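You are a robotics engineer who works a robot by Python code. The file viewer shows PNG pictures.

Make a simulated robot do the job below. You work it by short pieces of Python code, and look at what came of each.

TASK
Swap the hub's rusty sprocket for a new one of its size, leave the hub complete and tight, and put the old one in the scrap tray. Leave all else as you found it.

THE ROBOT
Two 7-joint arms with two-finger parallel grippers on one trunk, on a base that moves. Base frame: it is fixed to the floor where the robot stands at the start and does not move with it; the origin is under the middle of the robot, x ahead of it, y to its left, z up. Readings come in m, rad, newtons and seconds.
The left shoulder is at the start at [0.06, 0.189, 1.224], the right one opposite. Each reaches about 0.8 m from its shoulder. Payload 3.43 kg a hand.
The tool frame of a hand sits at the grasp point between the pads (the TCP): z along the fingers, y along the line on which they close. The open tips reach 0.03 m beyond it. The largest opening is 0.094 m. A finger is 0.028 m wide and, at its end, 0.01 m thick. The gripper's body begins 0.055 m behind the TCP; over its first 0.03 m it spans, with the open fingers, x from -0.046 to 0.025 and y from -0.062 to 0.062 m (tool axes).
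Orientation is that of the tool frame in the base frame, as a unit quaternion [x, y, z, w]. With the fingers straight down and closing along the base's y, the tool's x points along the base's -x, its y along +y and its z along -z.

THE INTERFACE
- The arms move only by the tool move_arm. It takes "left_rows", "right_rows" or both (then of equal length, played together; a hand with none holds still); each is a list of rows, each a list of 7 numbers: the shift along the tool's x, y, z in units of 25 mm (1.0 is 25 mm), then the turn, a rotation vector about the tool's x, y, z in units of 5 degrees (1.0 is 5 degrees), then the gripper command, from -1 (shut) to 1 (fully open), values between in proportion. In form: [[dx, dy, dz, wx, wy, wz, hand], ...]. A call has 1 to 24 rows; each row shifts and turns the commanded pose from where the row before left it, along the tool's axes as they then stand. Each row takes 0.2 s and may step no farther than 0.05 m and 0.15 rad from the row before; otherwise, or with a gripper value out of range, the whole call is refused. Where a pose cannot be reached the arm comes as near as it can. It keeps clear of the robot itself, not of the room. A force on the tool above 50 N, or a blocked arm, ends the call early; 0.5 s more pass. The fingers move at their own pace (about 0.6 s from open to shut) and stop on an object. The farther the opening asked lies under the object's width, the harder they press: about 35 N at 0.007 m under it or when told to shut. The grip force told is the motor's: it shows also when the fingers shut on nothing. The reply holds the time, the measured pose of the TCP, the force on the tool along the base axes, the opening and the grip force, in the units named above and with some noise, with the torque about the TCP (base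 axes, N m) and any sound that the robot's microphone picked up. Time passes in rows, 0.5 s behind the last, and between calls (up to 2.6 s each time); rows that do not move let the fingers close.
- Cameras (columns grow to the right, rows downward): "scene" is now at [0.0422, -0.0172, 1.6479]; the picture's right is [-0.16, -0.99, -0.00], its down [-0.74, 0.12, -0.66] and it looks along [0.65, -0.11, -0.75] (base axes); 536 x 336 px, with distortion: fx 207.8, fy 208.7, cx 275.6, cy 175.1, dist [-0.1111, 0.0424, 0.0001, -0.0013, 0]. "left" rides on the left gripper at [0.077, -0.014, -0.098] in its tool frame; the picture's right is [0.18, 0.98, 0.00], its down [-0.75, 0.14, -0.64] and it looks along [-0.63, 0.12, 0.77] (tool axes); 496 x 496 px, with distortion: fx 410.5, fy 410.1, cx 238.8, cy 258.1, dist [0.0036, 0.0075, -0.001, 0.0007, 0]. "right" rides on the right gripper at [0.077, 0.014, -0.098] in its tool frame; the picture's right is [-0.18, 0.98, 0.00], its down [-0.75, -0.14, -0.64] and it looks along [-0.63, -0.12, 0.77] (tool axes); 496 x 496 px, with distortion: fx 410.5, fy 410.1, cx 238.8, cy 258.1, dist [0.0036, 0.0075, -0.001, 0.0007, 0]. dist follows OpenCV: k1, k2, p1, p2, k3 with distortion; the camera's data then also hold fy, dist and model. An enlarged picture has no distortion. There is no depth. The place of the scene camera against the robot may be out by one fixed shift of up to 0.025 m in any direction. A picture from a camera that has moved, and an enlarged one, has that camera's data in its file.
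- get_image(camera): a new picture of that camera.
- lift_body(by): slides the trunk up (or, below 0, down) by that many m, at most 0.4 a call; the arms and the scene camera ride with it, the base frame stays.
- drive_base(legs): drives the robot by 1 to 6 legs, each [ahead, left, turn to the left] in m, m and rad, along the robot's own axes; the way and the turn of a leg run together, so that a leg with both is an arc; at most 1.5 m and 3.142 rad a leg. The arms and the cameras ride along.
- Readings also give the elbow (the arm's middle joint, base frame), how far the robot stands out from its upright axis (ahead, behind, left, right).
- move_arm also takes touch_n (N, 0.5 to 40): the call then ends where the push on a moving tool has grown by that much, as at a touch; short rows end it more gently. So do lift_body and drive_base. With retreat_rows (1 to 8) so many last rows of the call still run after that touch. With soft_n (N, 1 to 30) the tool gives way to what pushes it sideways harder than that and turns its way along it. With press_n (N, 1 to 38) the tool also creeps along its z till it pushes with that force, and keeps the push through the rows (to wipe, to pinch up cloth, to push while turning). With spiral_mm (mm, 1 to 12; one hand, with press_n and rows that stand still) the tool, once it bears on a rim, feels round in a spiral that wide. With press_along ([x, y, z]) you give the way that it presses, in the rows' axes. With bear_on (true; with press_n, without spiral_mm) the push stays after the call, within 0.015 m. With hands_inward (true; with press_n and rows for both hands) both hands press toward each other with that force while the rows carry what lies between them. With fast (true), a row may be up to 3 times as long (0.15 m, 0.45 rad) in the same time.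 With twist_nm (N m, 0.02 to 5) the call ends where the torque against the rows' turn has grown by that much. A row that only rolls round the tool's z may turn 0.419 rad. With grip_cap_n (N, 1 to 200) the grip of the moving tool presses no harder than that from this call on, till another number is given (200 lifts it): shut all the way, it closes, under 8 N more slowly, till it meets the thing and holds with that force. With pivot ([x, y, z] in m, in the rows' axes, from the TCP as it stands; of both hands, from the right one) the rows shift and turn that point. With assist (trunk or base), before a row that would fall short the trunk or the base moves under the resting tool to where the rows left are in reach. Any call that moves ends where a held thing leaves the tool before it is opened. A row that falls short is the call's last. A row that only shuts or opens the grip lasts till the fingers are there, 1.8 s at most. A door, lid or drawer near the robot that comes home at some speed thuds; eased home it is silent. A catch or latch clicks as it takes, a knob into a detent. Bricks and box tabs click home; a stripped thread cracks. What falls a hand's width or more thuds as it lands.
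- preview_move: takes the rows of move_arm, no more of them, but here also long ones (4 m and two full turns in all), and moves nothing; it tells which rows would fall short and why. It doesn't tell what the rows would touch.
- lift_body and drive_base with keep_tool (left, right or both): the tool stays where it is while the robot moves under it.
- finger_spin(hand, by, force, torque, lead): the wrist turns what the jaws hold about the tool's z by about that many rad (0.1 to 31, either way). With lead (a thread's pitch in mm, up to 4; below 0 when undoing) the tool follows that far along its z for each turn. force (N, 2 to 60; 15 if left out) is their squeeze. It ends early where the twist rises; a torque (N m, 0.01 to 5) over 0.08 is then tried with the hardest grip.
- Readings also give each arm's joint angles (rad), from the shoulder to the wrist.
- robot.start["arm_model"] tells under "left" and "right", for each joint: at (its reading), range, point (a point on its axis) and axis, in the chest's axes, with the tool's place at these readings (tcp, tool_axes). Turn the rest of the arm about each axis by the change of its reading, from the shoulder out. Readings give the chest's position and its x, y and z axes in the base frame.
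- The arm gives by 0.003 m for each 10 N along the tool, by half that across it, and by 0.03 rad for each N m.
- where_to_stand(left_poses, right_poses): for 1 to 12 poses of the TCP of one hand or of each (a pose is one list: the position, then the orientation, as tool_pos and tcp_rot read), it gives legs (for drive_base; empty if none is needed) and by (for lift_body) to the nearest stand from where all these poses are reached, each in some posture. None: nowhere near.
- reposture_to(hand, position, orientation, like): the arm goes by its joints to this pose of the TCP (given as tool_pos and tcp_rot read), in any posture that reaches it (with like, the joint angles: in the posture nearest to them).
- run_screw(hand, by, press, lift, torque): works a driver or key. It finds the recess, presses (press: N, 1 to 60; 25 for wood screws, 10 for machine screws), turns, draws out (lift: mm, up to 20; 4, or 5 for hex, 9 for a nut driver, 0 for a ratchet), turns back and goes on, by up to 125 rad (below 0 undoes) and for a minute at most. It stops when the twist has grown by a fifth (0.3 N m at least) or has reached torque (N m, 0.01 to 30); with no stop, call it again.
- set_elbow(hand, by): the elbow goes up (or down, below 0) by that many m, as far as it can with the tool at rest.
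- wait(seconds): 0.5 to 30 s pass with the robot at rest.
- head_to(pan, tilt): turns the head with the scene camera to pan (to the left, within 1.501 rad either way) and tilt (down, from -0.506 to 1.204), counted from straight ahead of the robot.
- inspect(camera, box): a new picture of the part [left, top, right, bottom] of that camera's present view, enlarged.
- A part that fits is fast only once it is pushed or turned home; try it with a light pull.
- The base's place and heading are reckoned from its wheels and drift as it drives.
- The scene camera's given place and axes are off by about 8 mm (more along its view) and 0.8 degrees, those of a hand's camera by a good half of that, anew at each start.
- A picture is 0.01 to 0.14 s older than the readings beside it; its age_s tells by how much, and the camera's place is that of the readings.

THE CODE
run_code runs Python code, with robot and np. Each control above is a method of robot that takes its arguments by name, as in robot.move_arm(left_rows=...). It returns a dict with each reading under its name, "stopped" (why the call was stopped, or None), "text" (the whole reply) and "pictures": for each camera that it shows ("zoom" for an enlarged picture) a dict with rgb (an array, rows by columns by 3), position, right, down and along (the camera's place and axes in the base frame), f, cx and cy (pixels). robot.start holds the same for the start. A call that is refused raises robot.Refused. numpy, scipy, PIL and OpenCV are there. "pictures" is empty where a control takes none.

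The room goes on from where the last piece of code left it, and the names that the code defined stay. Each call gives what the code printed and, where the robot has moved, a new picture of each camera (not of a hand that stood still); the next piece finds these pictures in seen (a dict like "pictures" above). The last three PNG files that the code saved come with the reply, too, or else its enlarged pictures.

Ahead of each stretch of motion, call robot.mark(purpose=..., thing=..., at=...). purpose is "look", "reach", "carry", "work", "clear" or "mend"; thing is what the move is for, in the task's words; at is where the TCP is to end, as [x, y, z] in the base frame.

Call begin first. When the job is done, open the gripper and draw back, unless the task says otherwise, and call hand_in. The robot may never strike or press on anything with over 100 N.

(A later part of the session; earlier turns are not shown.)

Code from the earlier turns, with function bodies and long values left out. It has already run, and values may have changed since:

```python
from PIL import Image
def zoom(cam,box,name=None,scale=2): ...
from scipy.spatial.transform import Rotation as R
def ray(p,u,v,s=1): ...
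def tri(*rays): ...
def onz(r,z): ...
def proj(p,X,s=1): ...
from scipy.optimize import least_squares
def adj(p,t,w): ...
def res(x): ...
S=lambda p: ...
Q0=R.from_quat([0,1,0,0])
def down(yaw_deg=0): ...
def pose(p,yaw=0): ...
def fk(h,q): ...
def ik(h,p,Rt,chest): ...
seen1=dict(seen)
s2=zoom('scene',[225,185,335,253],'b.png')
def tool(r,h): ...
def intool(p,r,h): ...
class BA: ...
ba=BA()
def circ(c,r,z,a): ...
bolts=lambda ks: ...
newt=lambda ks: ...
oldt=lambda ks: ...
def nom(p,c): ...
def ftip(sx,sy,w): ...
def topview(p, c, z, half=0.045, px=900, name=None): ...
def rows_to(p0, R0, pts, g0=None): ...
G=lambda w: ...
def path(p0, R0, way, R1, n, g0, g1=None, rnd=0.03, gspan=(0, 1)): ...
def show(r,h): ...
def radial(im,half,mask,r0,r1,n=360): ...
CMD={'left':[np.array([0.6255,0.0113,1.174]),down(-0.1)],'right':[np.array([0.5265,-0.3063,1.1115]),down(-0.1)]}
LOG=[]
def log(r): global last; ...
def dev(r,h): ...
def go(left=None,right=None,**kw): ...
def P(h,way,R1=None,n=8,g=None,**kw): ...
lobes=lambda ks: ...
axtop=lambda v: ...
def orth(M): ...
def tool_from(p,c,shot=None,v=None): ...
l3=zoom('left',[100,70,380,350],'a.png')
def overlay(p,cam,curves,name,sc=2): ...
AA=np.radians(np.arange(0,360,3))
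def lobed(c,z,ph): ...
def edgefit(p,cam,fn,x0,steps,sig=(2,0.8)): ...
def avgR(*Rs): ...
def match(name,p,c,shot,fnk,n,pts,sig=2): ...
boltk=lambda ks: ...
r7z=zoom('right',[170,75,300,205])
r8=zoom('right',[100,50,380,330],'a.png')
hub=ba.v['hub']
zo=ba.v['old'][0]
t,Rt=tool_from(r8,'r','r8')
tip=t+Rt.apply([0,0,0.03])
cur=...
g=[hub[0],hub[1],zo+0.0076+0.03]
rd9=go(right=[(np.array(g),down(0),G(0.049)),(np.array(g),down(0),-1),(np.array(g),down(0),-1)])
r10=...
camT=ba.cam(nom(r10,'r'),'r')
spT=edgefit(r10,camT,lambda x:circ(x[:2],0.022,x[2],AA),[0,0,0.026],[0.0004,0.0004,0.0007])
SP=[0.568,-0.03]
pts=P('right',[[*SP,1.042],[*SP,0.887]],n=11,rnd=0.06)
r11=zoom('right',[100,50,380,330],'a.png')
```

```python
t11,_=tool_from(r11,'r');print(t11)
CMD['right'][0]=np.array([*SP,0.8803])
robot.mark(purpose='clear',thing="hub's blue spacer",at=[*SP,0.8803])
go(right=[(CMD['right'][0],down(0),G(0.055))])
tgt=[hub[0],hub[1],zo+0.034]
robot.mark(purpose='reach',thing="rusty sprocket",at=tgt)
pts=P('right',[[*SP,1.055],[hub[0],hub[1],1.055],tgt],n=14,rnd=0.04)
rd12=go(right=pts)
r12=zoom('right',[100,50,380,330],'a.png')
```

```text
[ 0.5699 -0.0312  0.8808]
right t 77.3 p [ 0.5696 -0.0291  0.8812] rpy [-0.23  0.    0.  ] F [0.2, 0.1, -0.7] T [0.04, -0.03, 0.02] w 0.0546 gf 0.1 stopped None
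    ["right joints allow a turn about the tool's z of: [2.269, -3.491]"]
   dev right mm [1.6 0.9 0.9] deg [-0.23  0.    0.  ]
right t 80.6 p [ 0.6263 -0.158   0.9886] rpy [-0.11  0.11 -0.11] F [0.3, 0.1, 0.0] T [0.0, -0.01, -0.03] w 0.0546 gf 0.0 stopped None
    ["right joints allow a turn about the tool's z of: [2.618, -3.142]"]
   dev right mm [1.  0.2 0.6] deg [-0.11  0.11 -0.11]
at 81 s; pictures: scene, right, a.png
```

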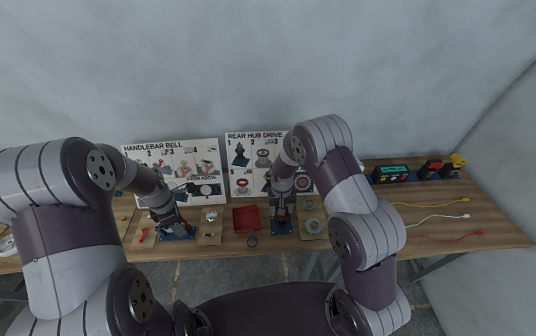

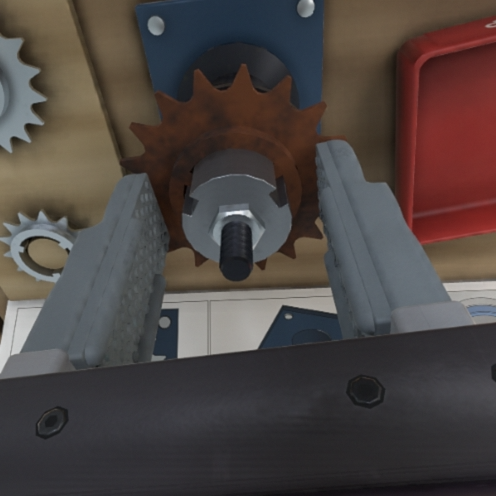

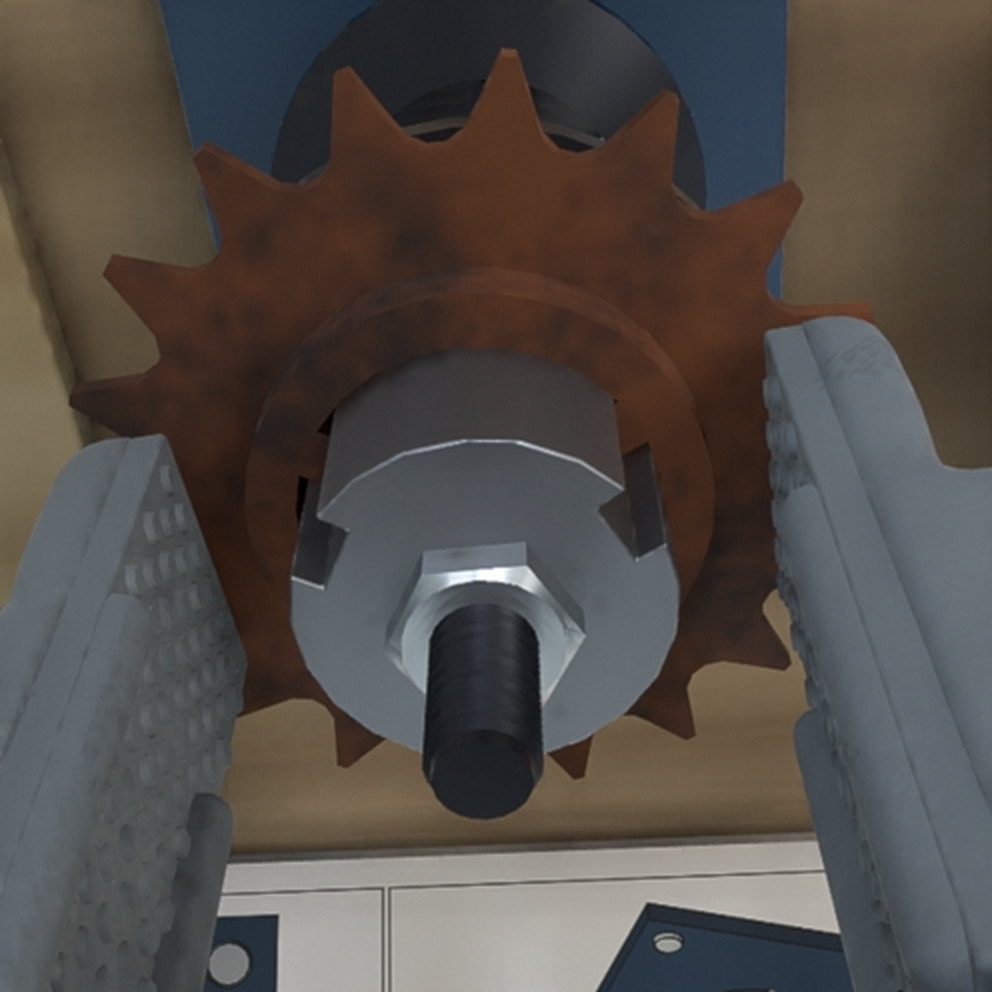

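```python
match('r12o',r12,'r','r12',oldt,18,[(508,55),(672,99),(798,192),(787,666),(691,737),(580,777),(343,766),(70,398),(106,268),(201,155),(343,76)])
ba.add('r12a',r12,'r','r12',axtop,[(483,775)],2)
ba.var('slot',[0.003,0.0140,0.017,zo+0.022,-0.075])
def slotpts(v):
    hw,ri,ro,z,ph=v['slot'];out=[]
    for k,sg in((1,1),(2,-1),(0,1)):
        a=ph+k*2*np.pi/3;e=np.array([np.cos(a),np.sin(a)]);n=np.array([-e[1],e[0]])*sg
        for rr,s_ in((ro,1),(ri,1),(ri,-1),(ro,-1)): out.append([*(v['hub']+rr*e+s_*hw*n),z])
    return np.array(out)
slotk=lambda ks:(lambda v:slotpts(v)[list(ks)])
ba.add('r12s',r12,'r','r12',slotk(range(8)),[(625,489),(597,510),(638,561),(666,543),(316,516),(349,531),(325,588),(292,576)],2)
ba.add('r8s',r8,'r','r8',slotk(range(8)),[(627,470),(599,491),(640,540),(668,524),(323,498),(355,513),(331,569),(299,559)],2)
ba.add('r7s',r7z,'r','r7',slotk(range(8)),[(712,402),(667,440),(733,533),(780,502),(219,454),(267,478),(229,583),(178,564)],3)
match('l3s',l3,'l','l3',slotk,12,[(540,340),(607,368),(346,461),(356,520),(610,565)])
for n in list(ba.v):
    if n.startswith('shot_'): ba.pr[n]=(np.zeros(6),np.array([0.0007]*3+[0.0015]*3))
BA.shot=lambda s,n,st=0.0007,sw=0.0015:(None if 'shot_'+n in s.v else s.var('shot_'+n,np.zeros(6),[st]*3+[sw]*3))
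import time;t0=time.time();ba.solve(False);print(time.time()-t0); hub=ba.v['hub'];zo=ba.v['old'][0];print(hub,zo,ba.v['shot_r12'],ba.v['cam_r'],ba.v['slot'],np.degrees(ba.v['slot'][4]),ba.v['new'],ba.v['rt'])
t,Rt=tool_from(r12,'r','r12');tip=t+Rt.apply([0,0,0.03]);print(t,(Rt*Q0.inv()).as_euler('xyz',degrees=True),'tip rel',(tip-[*hub,zo])*1000)
# tray
A=ba.cam(s2,'s','s1');B=ba.cam(seen1['left'],'l','l1')
for a,b in[((73,226),(511,283)),((316,184),(273,259)),((93,447),(543,22))]:
    X,e=tri(ray(A,*a,2),ray(B,*b,2));print(X,e)
TR=np.array([onz(ray(A,*a,2),X[2]) for a in[(72,224),(317,182),(352,398),(91,450)]]);print(TR,TR.mean(0))
```

```text
r12o [0, 1, 2, 6, 7, 8, 10, 14, 15, 16, 17] [[-1.0, 10.0], [1.0, 11.0], [1.0, 10.0], [2.0, 10.0], [3.0, 10.0], [4.0, 9.0], [2.0, 11.0], [-0.0, 12.0], [-1.0, 12.0], [1.0, 15.0], [1.0, 12.0]]
l3s [1, 2, 5, 6, 9] [[-4.0, 3.0], [0.0, 4.0], [2.0, -1.0], [2.0, 2.0], [-4.0, -1.0]]
2.397350549697876
[ 0.6253 -0.1582] 0.9543395771113462 [-0.0006 -0.0005 -0.      0.0018  0.0012  0.0033] [ 0.0007  0.0007  0.0053  0.0036  0.0049 -0.0017] [ 0.0032  0.0138  0.0168  0.9767 -0.0796] -4.559425945246462 [ 0.5901 -0.2913  0.8686  2.8916] [0.0402]
[ 0.6258 -0.1581  0.9881] [ 0.0681 -0.0297 -0.1239] tip rel [0.5101 0.0874 3.7423]
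[0.7199 0.0442 0.8831] [0.0013, 0.0013]
[ 0.7305 -0.0693  0.8758] [0.0009, 0.0009]
[0.61   0.036  0.8823] [0.0003, 0.0003]
[[ 0.7217  0.0434  0.8823]
 [ 0.7264 -0.0693  0.8823]
 [ 0.6151 -0.0737  0.8823]
 [ 0.6088  0.0371  0.8823]] [ 0.668  -0.0156  0.8823]
at 81 s; pictures: none, as the robot has not moved
```

```python
CMD['right'][0]=t.copy()
g=np.array([hub[0],hub[1],zo+0.031])
robot.mark(purpose='reach',thing="rusty sprocket",at=list(g))
rd13=go(right=[(g,down(0),G(0.050)),(g,down(0),-1),(g,down(0),-1)])
r13=zoom('right',[100,50,380,330],'a.png')
if 0.041<rd13['right_gripper_width']<0.0465:
    robot.mark(purpose='carry',thing="rusty sprocket",at=[hub[0],hub[1],g[2]+0.028])
    rd14=go(right=P('right',[g+[0,0,0.028]],n=4),touch_n=15)
    r14=zoom('right',[100,50,380,330],'b.png')
```

```text
right t 81.5 p [ 0.6246 -0.1585  0.9872] rpy [-0.23  0.11 -0.  ] F [0.2, -0.1, 4.2] T [0.03, 0.04, -0.01] w 0.0439 gf 35.1 stopped None
    ["right joints allow a turn about the tool's z of: [2.618, -3.142]"]
   dev right mm [-0.7 -0.3  1.9] deg [-0.23  0.11  0.  ]
right t 83.1 p [ 0.6243 -0.1598  1.0149] rpy [-0.11  0.23 -0.  ] F [-0.7, -0.3, -0.3] T [-0.02, -0.02, -0.01] w 0.0439 gf 34.6 stopped None
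    ["right joints allow a turn about the tool's z of: [2.618, -3.142]"]
   dev right mm [-1.  -1.6  1.6] deg [-0.11  0.23  0.  ]
at 83 s; pictures: scene, right, a.png, b.png
```

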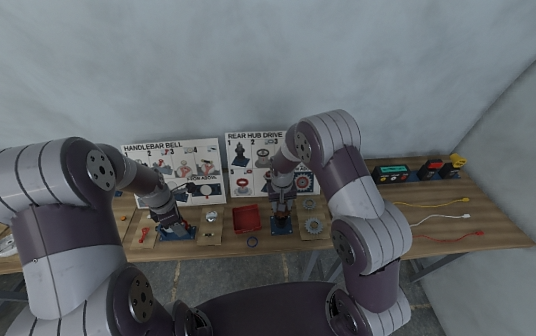

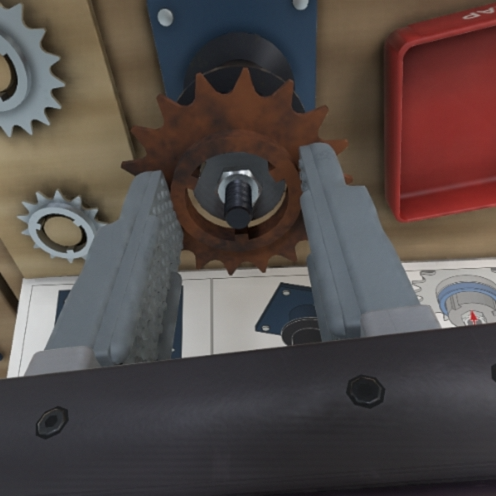

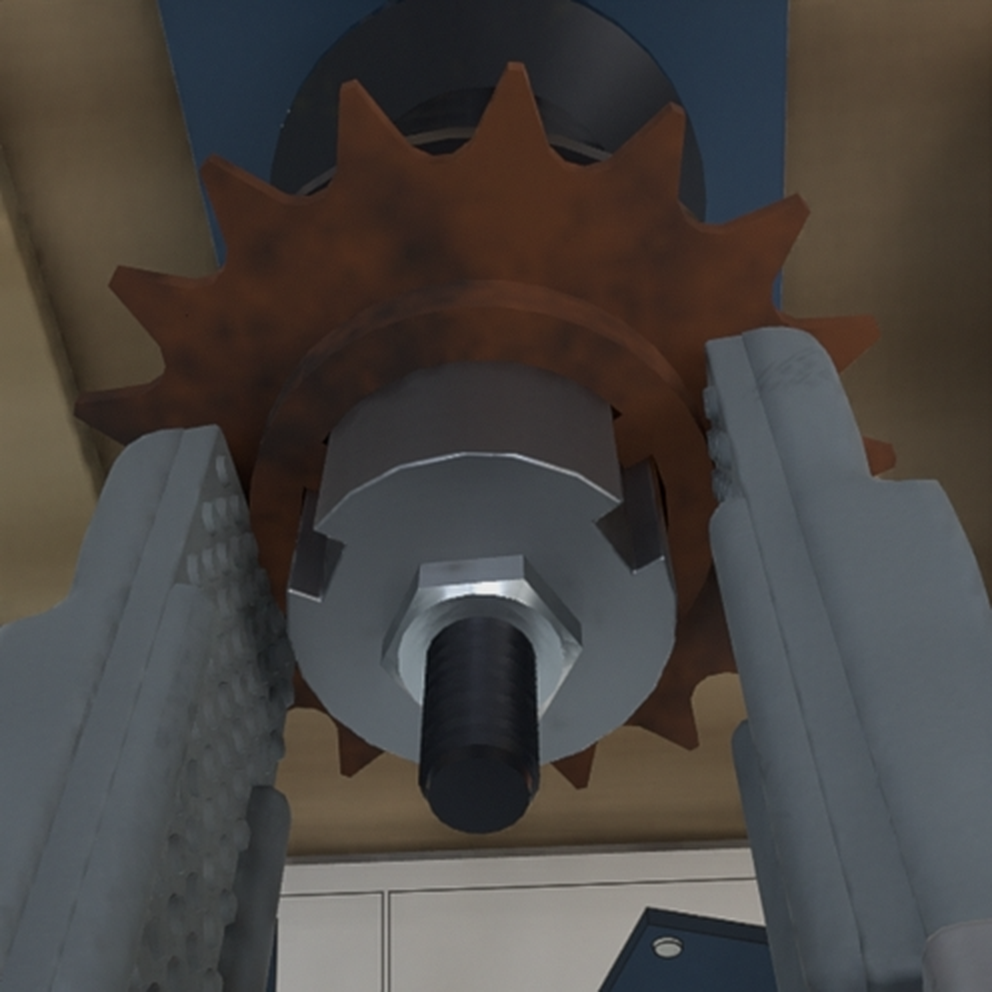

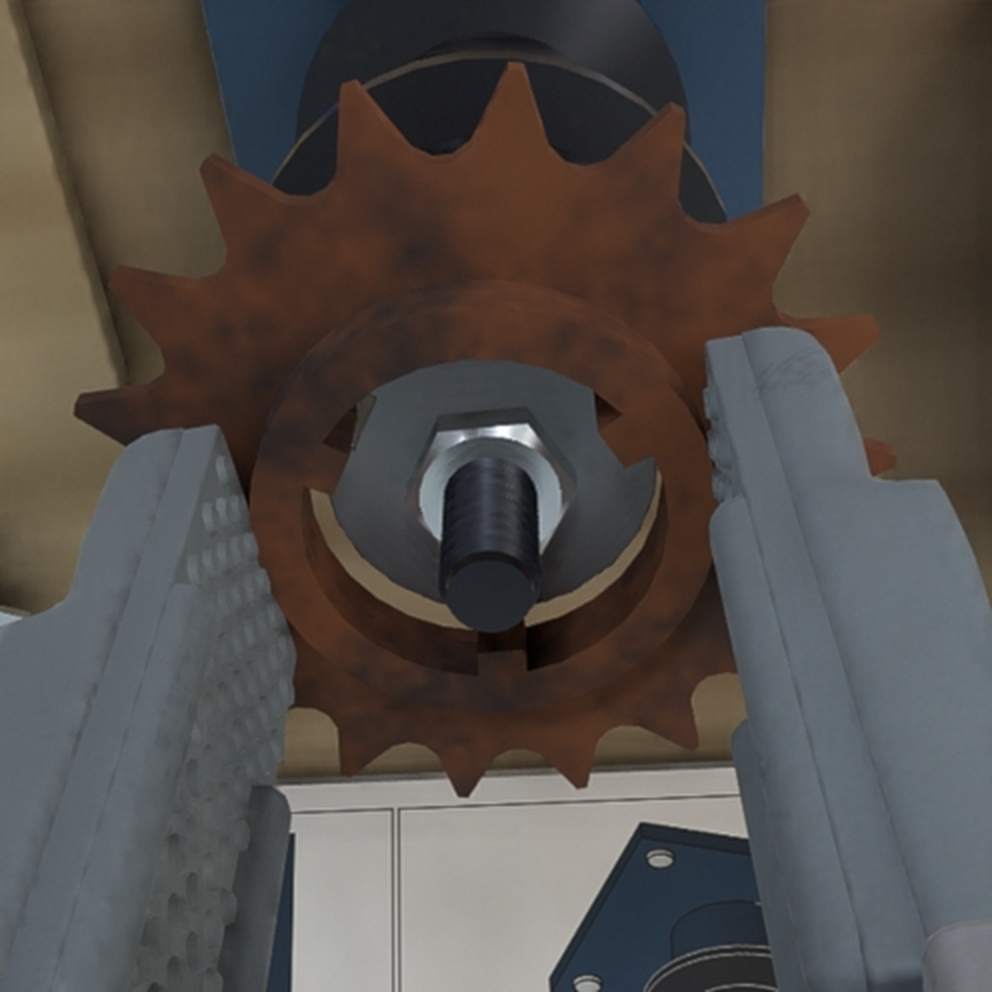

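```python
TC=[0.667,-0.016]
pts=P('right',[[hub[0],hub[1],1.055],[*TC,1.045],[*TC,0.893]],n=14,rnd=0.06)
pv=robot.preview_move(right_rows=rows_to(*CMD['right'],pts));print(pv['text'])
print(np.array([p[0] for p in pts]))
if 'every row' in pv['text']:
    robot.mark(purpose='carry',thing="rusty sprocket",at=[*TC,0.883])
    rd15=go(right=pts)
    s15=zoom('scene',[264,198,298,232]); 
    Image.fromarray((255*(s15['rgb']/255.)**0.6).astype(np.uint8)).resize((1072,664),Image.LANCZOS).save('b.png')
```

```text
every row is in reach
[[ 0.6253 -0.1582  1.024 ]
 [ 0.6257 -0.1569  1.0396]
 [ 0.6304 -0.1407  1.0496]
 [ 0.6371 -0.118   1.0516]
 [ 0.6445 -0.0927  1.0504]
 [ 0.6524 -0.0658  1.0481]
 [ 0.6601 -0.0397  1.0389]
 [ 0.6653 -0.0219  1.0172]
 [ 0.6669 -0.0162  0.9899]
 [ 0.667  -0.016   0.9635]
 [ 0.667  -0.016   0.9398]
 [ 0.667  -0.016   0.9195]
 [ 0.667  -0.016   0.9036]
 [ 0.667  -0.016   0.893 ]]
right t 86.3 p [ 0.6662 -0.0154  0.8924] rpy [-0.23  0.23 -0.  ] F [-0.1, -0.2, -0.8] T [0.03, 0.0, 0.03] w 0.0439 gf 35.0 stopped None
    ["right joints allow a turn about the tool's z of: [2.443, -3.491]"]
   dev right mm [-0.8  0.6 -0.6] deg [-0.23  0.23  0.  ]
at 86 s; pictures: scene, right, b.png
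```

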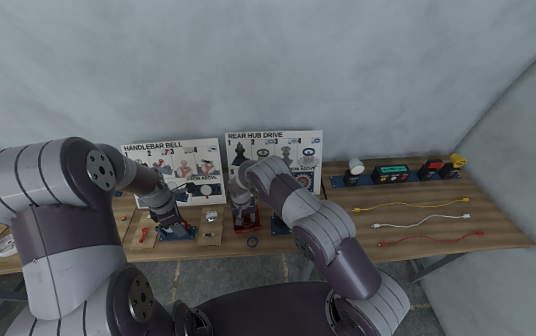

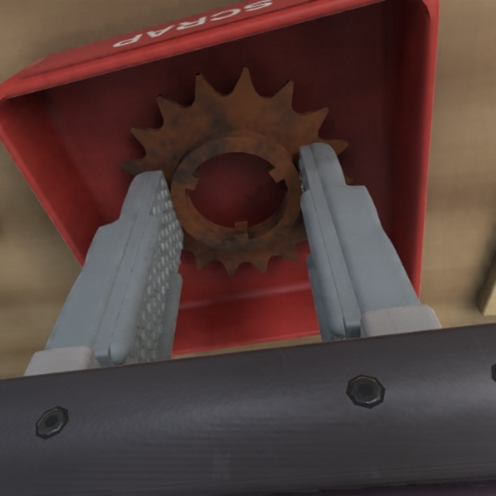

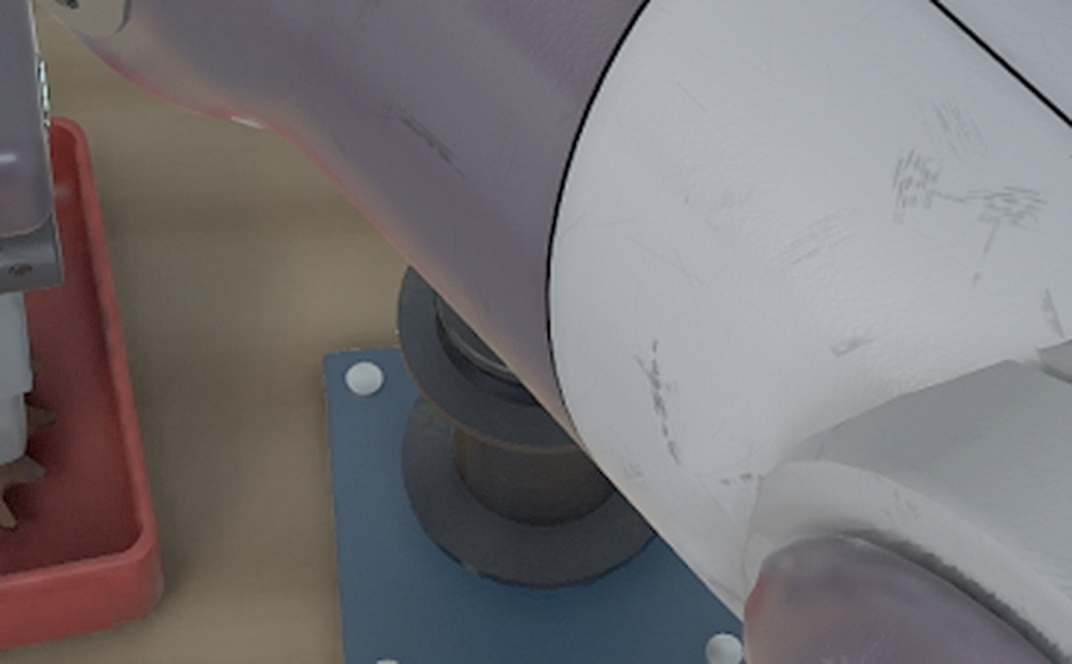

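```python
rd16=go(right=[(np.array([*TC,z]),down(0),-1) for z in np.arange(0.890,0.876,-0.003)],touch_n=2.5)
if rd16['stopped']:
    CMD['right'][0]=np.array([*TC,rd16['right_tool_pos'][2]-0.0003])
    robot.mark(purpose='clear',thing="rusty sprocket",at=list(CMD['right'][0]))
    go(right=[(CMD['right'][0],down(0),G(0.056))])
    cn=ba.v['new'][:2];zn=ba.v['new'][2]
    tgt=[*cn,zn+0.035]
    robot.mark(purpose='reach',thing="new sprocket",at=tgt)
    rd17=go(right=P('right',[[*TC,1.05],[*cn,1.06],tgt],n=18,rnd=0.06))
    r17=zoom('right',[100,50,380,330],'a.png')
    s17=zoom('scene',[264,198,298,232]); 
    Image.fromarray((255*(s17['rgb']/255.)**0.6).astype(np.uint8)).resize((1072,664),Image.LANCZOS).save('b.png')
```

```text
right t 87.6 p [ 0.6665 -0.0156  0.8888] rpy [-0.23  0.23 -0.  ] F [0.6, 0.6, 0.8] T [-0.03, 0.0, 0.01] w 0.0439 gf 35.3 stopped stopped in row 4 (right hand): the force on the tool changed by as much as was asked; the commanded pose now lies on the row's line, as far along as the tool got
    ["right joints allow a turn about the tool's z of: [2.443, -3.491]", "stopped in row 4 (right hand): the force on the tool changed by as much as was asked; the commanded pose now lies on the row's line, as far along as the tool got"]
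   dev right mm [-0.5  0.4 10.8] deg [-0.23  0.23  0.  ]
right t 88.2 p [ 0.6665 -0.016   0.888 ] rpy [-0.46  0.11 -0.  ] F [0.2, -0.1, -0.3] T [0.0, 0.0, 0.02] w 0.0559 gf 0.0 stopped None
    ["right joints allow a turn about the tool's z of: [2.443, -3.491]"]
   dev right mm [-0.5  0.  -0.5] deg [-0.46  0.11  0.  ]
right t 92.2 p [ 0.5898 -0.2923  0.9029] rpy [-0.23  0.    0.  ] F [1.3, 1.0, 0.1] T [0.01, 0.02, 0.0] w 0.0559 gf 0.0 stopped None
    ["right joints allow a turn about the tool's z of: [2.967, -2.793]"]
   dev right mm [-0.3 -1.  -0.7] deg [-0.23  0.    0.  ]
at 92 s; pictures: scene, right, a.png, b.png
```

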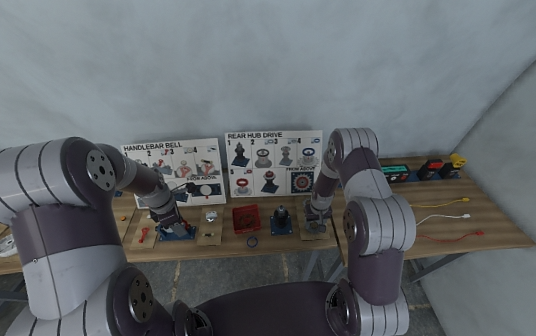

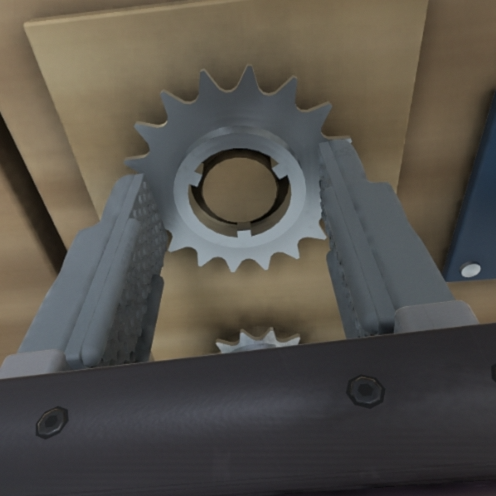

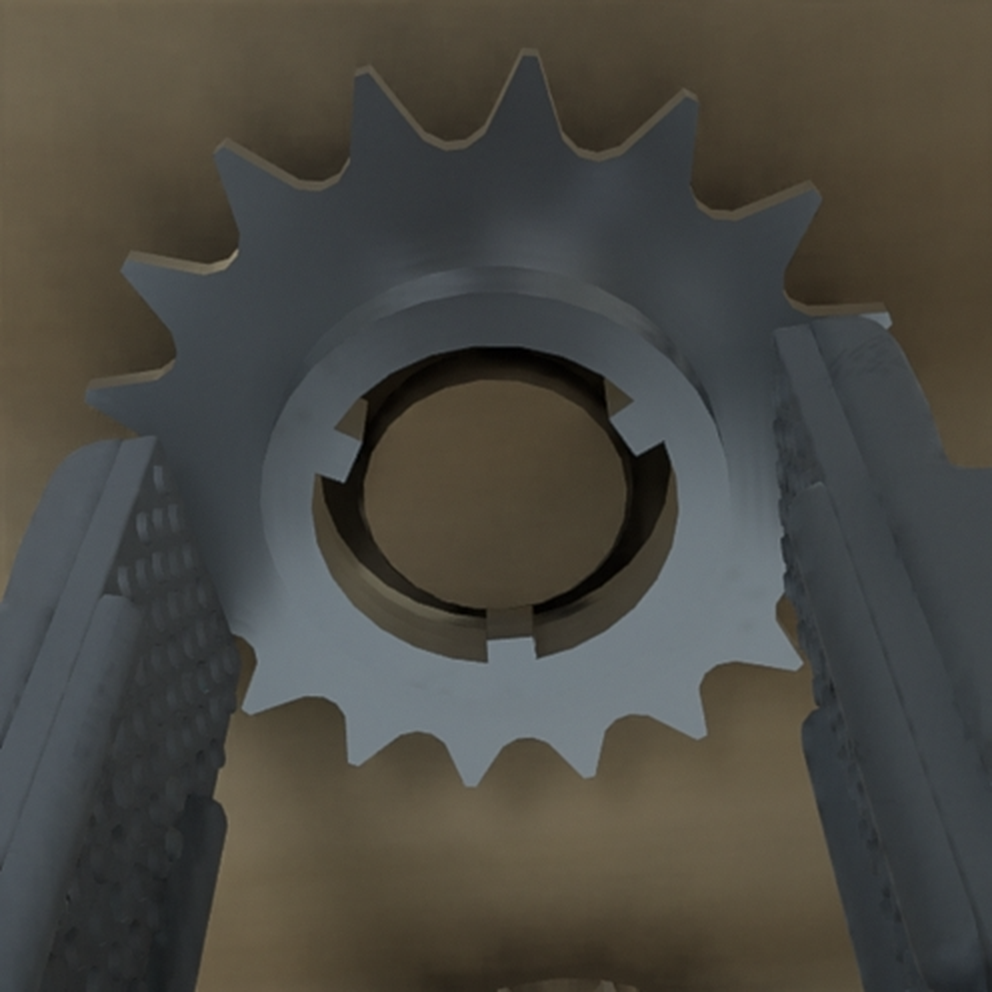

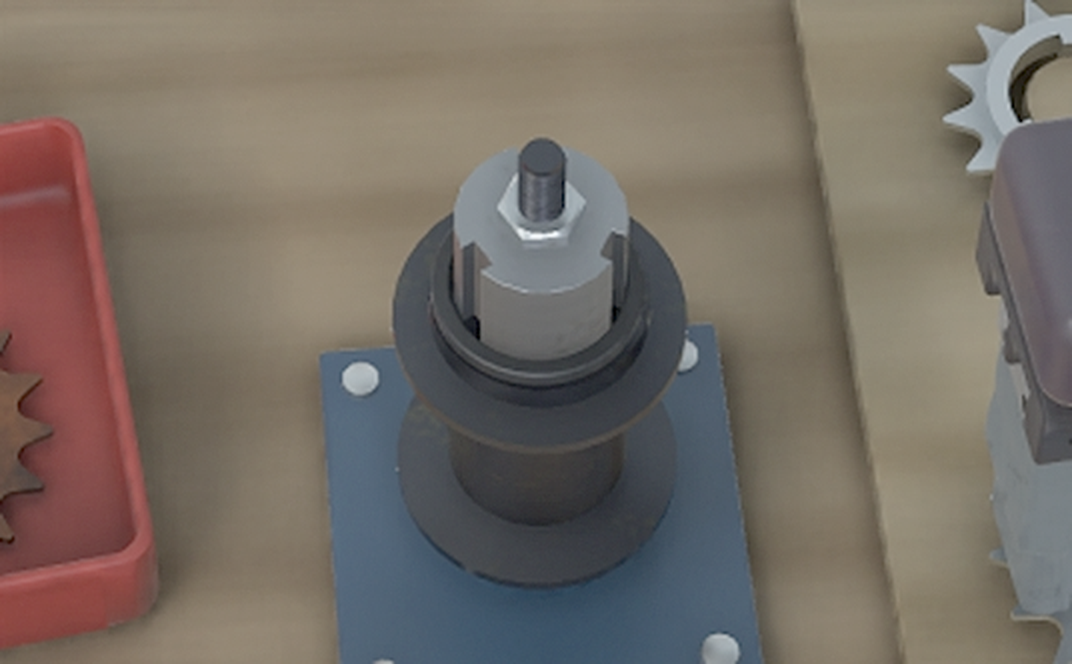

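```python
match('r17n',r17,'r','r17',newt,18,[(529,56),(690,98),(816,195),(887,319),(799,667),(702,738),(590,778),(472,786),(354,765),(247,711),(87,396),(125,264),(219,150),(363,73)])
ba.solve(False);hub=ba.v['hub'];zo=ba.v['old'][0];cn=ba.v['new'][:2];zn=ba.v['new'][2];print(hub,zo,ba.v['new'],ba.v['shot_r17'])
t,Rt=tool_from(r17,'r','r17');tip=t+Rt.apply([0,0,0.03]);print(t,(Rt*Q0.inv()).as_euler('xyz',degrees=True),'tip rel',(tip-[*cn,zn])*1000)
def sprocket_in_tool(p,pts,x0=None,free_tilt=True):
    camT=ba.cam(nom(p,'r'),'r');rt=ba.v['rt'][0]
    def model(x):
        a=x[3]+np.radians(20)*np.arange(18)
        return x[:3]+R.from_rotvec([x[4],x[5],0]).apply(np.stack([rt*np.cos(a),rt*np.sin(a),0*a],1))
    x=np.array([0,0,0.032,np.pi-2.8916,0,0]) if x0 is None else x0
    pr=proj(camT,model(x),2);ks=[int(np.argmin(np.linalg.norm(pr-np.array(q),axis=1))) for q in pts]
    so=least_squares(lambda x:np.r_[(proj(camT,model(x),2)[ks]-np.array(pts)).ravel(),x[4:]*(10 if free_tilt else 1e4)],x,x_scale=1e-3)
    x=so.x;print('in tool mm',(x[:3]*1000).round(2),'phase,tilt deg',np.degrees(x[3:]).round(2),'rms',np.sqrt(np.mean(so.fun**2)).round(2));return x
xo=sprocket_in_tool(r14,[(516,69),(679,111),(805,205),(878,329),(893,459),(694,748),(582,788),(464,797),(345,775),(75,409),(111,279),(207,164),(350,86)])
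xn=sprocket_in_tool(r17,[(529,56),(690,98),(816,195),(887,319),(799,667),(702,738),(590,778),(472,786),(354,765),(247,711),(87,396),(125,264),(219,150),(363,73)])
```

```text
r17n [0, 1, 2, 3, 6, 7, 8, 9, 10, 11, 14, 15, 16, 17] [[-9.0, 10.0], [-10.0, 9.0], [-9.0, 11.0], [-10.0, 11.0], [-8.0, 7.0], [-8.0, 7.0], [-7.0, 7.0], [-6.0, 5.0], [-6.0, 6.0], [-6.0, 5.0], [-6.0, 8.0], [-6.0, 7.0], [-7.0, 9.0], [-6.0, 8.0]]
[ 0.6254 -0.1582] 0.9543170209345384 [ 0.5901 -0.2914  0.8685  2.8915] [ 0.0006 -0.0005 -0.0003  0.0007  0.0005 -0.0009]
[ 0.5905 -0.2924  0.9023] [-0.245   0.1192 -0.0497] tip rel [ 0.31   -1.1403  3.7301]
in tool mm [-0.24  0.04 32.71] phase,tilt deg [14.22 -0.05 -0.17] rms 0.7
in tool mm [ 0.25  1.13 33.83] phase,tilt deg [14.27 -0.48 -0.32] rms 0.72
at 92 s; pictures: none, as the robot has not moved
```

```python
CMD['right'][0]=t.copy()
g=np.array([*cn,zn+0.0315])
robot.mark(purpose='reach',thing="new sprocket",at=list(g))
rd18=go(right=[(g,down(0),G(0.052)),(g,down(0),G(0.049)),(g,down(0),-1),(g,down(0),-1)])
r18=zoom('right',[100,50,380,330],'a.png')
if 0.042<rd18['right_gripper_width']<0.0465:
    tgt=[*hub,1.022]
    robot.mark(purpose='carry',thing="new sprocket",at=tgt)
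    pts=P('right',[[*cn,1.062],[*hub,1.062],tgt],n=15,rnd=0.05)
    print(np.array([p[0] for p in pts]))
    rd19=go(right=pts)
    r19=zoom('right',[100,50,380,330],'b.png')
```

```text
right t 93.7 p [ 0.5912 -0.2914  0.9017] rpy [-0.23  0.11 -0.  ] F [0.2, 0.0, -0.2] T [-0.01, -0.03, -0.03] w 0.0441 gf 35.5 stopped None
    ["right joints allow a turn about the tool's z of: [2.967, -2.793]"]
   dev right mm [1.1 0.  1.7] deg [-0.23  0.11  0.  ]
[[ 0.5901 -0.2914  0.9098]
 [ 0.5901 -0.2914  0.9243]
 [ 0.5901 -0.2914  0.9426]
 [ 0.5901 -0.2914  0.9642]
 [ 0.5901 -0.2914  0.9883]
 [ 0.5902 -0.2913  1.0142]
 [ 0.5917 -0.2857  1.0403]
 [ 0.5968 -0.2664  1.058 ]
 [ 0.6035 -0.2408  1.062 ]
 [ 0.6102 -0.2157  1.062 ]
 [ 0.6163 -0.1924  1.0615]
 [ 0.6217 -0.172   1.0576]
 [ 0.6252 -0.1589  1.0462]
 [ 0.6254 -0.1582  1.0318]
 [ 0.6254 -0.1582  1.022 ]]
right t 97.1 p [ 0.6245 -0.1577  1.0229] rpy [-0.11  0.23 -0.  ] F [-0.4, -0.2, -0.5] T [0.01, -0.03, 0.0] w 0.0441 gf 35.0 stopped None
    ["right joints allow a turn about the tool's z of: [2.618, -3.142]"]
   dev right mm [-0.9  0.5  0.9] deg [-0.11  0.23  0.  ]
at 97 s; pictures: scene, right, a.png, b.png
```

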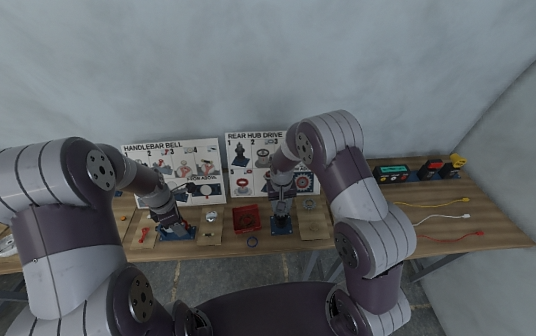

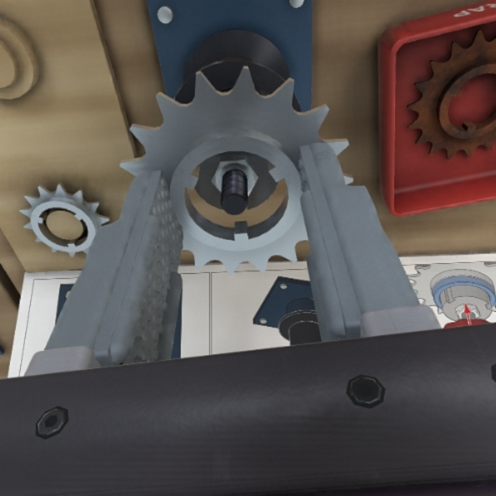

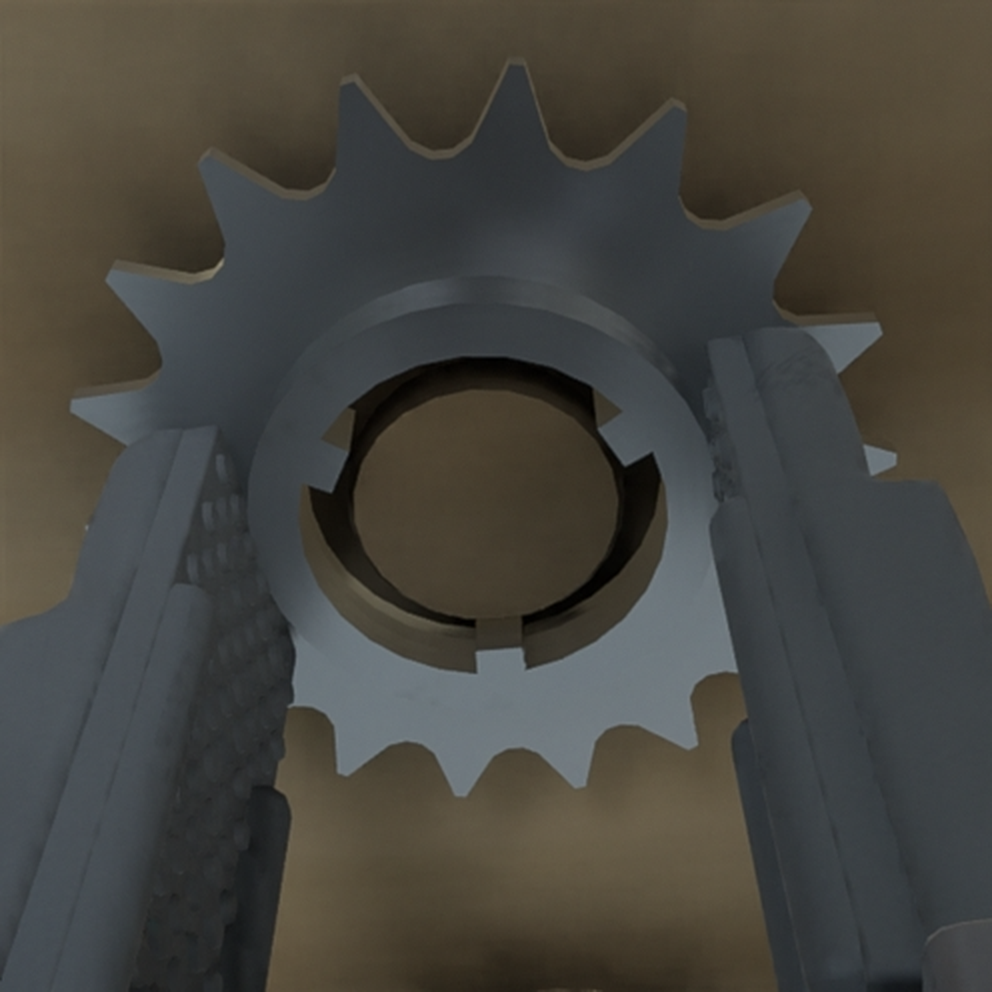

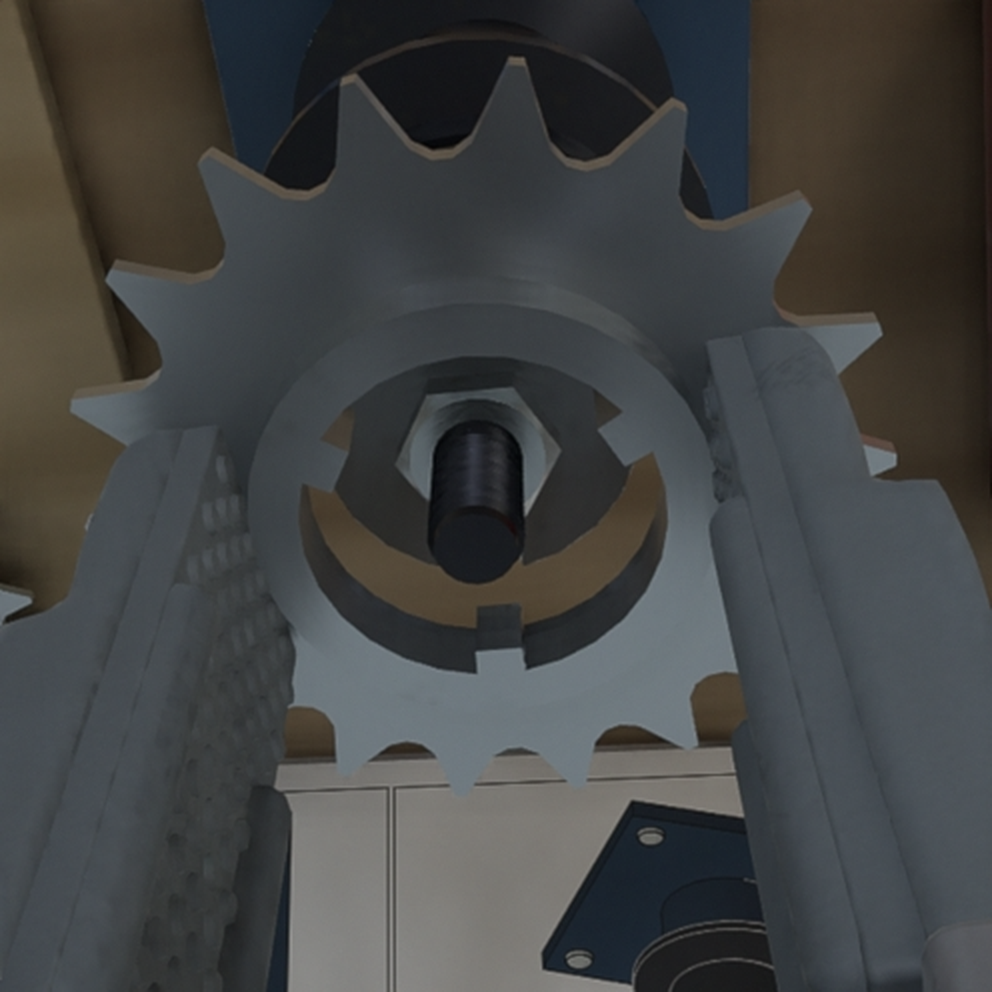

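```python
r19b=zoom('right',[145,0,315,170],'a.png')
r19z=zoom('right',[190,145,280,235],'b.png')
xn=sprocket_in_tool(r19,[(516,66),(680,108),(807,203),(880,327),(896,458),(692,748),(580,787),(461,796),(342,774),(71,405),(110,274),(204,160),(348,82)])
```

```text
in tool mm [ 0.3   0.01 32.13] phase,tilt deg [14.39 -0.24  0.05] rms 0.63
at 97 s; pictures: a.png, b.png
```

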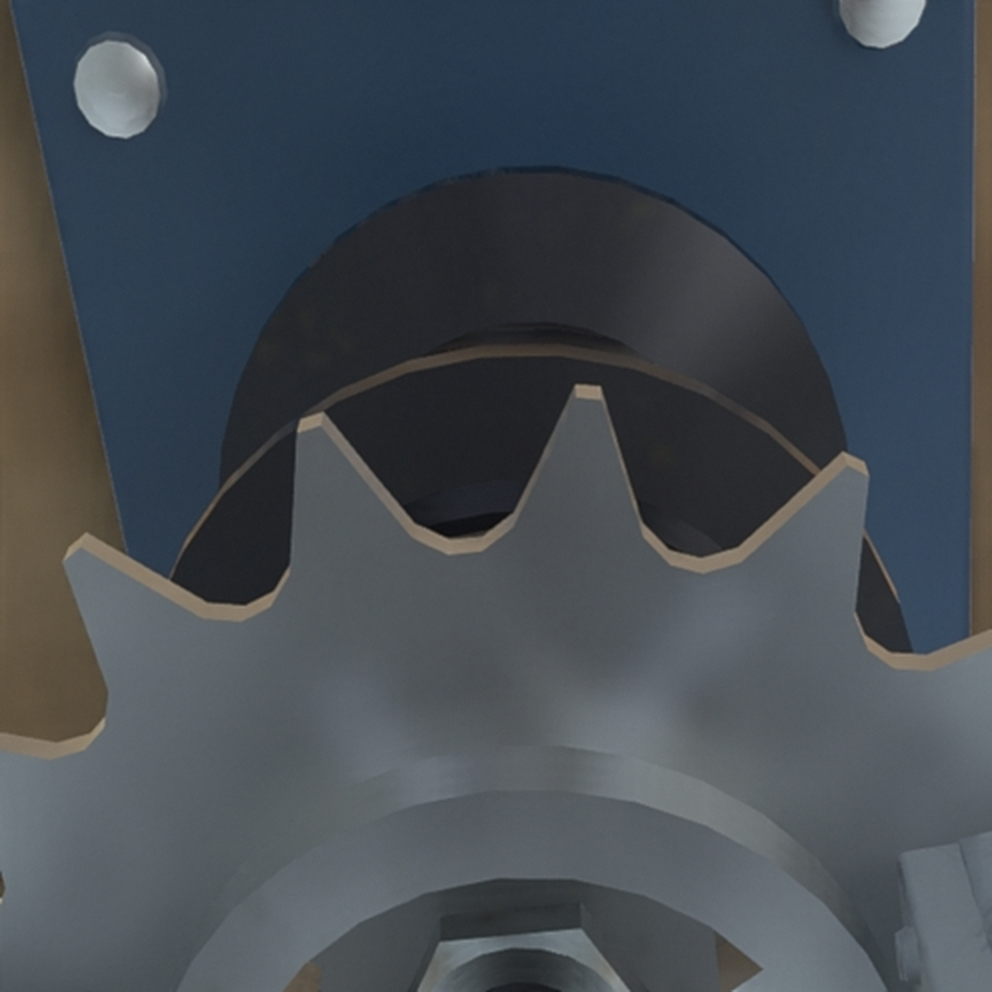

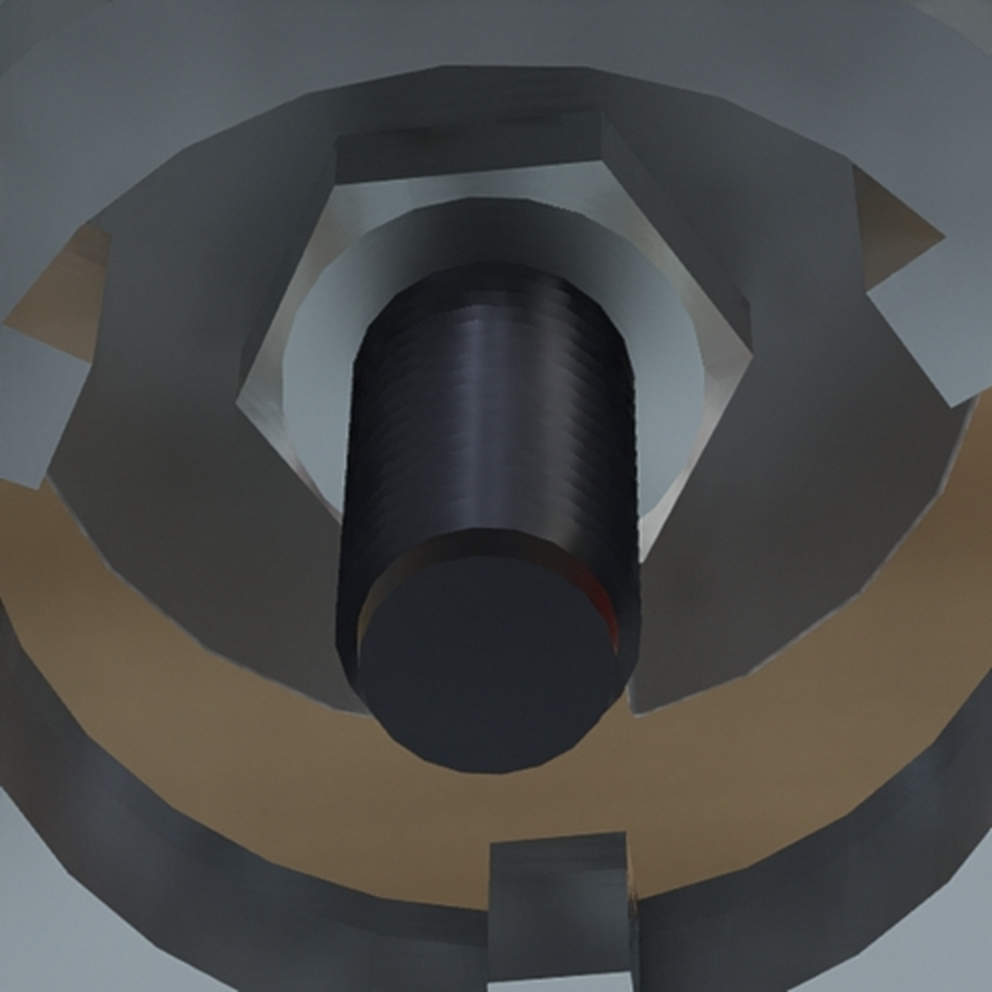

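```python
ba.var('nut',[0.0087,0.981,np.radians(25.5)])
nutk=lambda ks:(lambda v:circ(v['hub'],v['nut'][0],v['nut'][1],v['nut'][2]+np.radians(60)*np.array(list(ks))))
match('r12n',r12,'r','r12',nutk,6,[(422,571),(527,565),(585,632),(386,645)])
match('r7n',r7z,'r','r7',nutk,6,[(387,542),(556,524),(652,650),(326,683)],3)
match('r19n',r19z,'r','r19',nutk,6,[(335,185),(602,160),(753,355),(236,403)],4)
ba.add('r19a',r19z,'r','r19',axtop,[(489,663)],4)
match('r19s',r19z,'r','r19',slotk,12,[(635,715)],4)
match('r19b',r19b,'r','r19',boltk,4,[(117,89)],2)
ba.solve(False);hub=ba.v['hub'];zo=ba.v['old'][0];print(hub,zo,ba.v['shot_r19'],ba.v['nut'])
def resid(*names):
    for name,p,c,shot,fn,uv,sig,stand,sc in ba.obs:
        if name in names: print(name,(proj(ba.cam(p,c,shot,stand),fn(ba.v),sc)-uv).round(1).tolist())
resid('r19n','r19a','r19s','r19b')
t,Rt=tool_from(r19,'r','r19');c=t+Rt.apply(xn[:3]);print(t,(Rt*Q0.inv()).as_euler('xyz',degrees=True),'sprocket rel',(c-[*hub,zo])*1000)
d=Rt.apply([np.cos(xn[3]),np.sin(xn[3]),0]);print(np.degrees(np.arctan2(d[1],d[0]))-170,np.degrees(ba.v['slot'][4]),CMD['right'][0])
```

```text
r12n [3, 2, 1, 4] [[2.0, -3.0], [2.0, 0.0], [2.0, -2.0], [4.0, -7.0]]
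r7n [3, 2, 1, 4] [[-1.0, 4.0], [0.0, 2.0], [1.0, 2.0], [0.0, 4.0]]
r19n [3, 2, 1, 4] [[-19.0, 11.0], [-16.0, 11.0], [-14.0, 12.0], [-20.0, 14.0]]
r19s [8] [[-9.0, 9.0]]
r19b [2] [[-7.0, -10.0]]
[ 0.6254 -0.1583] 0.9544582362808407 [ 0.0005 -0.0009  0.0012 -0.0019 -0.     -0.0007] [0.0087 0.981  0.443 ]
r19n [[2.6, -1.1], [1.0, -0.2], [-0.6, -0.7], [2.1, -3.5]]
r19a [[0.1, -1.9]]
r19s [[-3.6, 3.2]]
r19b [[-0.9, 2.7]]
[ 0.6249 -0.1574  1.0225] [-0.2292  0.0226  0.0061] sprocket rel [-0.7559  0.7642 35.9511]
-4.383987107902044 -4.489041695157489 [ 0.6254 -0.1582  1.022 ]
at 97 s; pictures: none, as the robot has not moved
```

```python
off=(c-t)
CMD['right'][0]=t.copy()
def spr(rel): return np.array([*hub,zo+rel])-off
robot.mark(purpose='carry',thing="new sprocket",at=list(spr(0)))
rd20=go(right=[(spr(0.031),down(0),-1),(spr(0.0262),down(0),-1)])
r20z=zoom('right',[190,155,280,245],'a.png')
```

```text
right t 97.9 p [ 0.6268 -0.159   1.0138] rpy [-0.11  0.23 -0.  ] F [-0.1, 0.3, -1.8] T [0.01, 0.02, -0.01] w 0.0441 gf 35.1 stopped None
    ["right joints allow a turn about the tool's z of: [2.618, -3.142]"]
   dev right mm [ 1.1 -0.8  1. ] deg [-0.11  0.23  0.  ]
at 98 s; pictures: scene, right, a.png
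```

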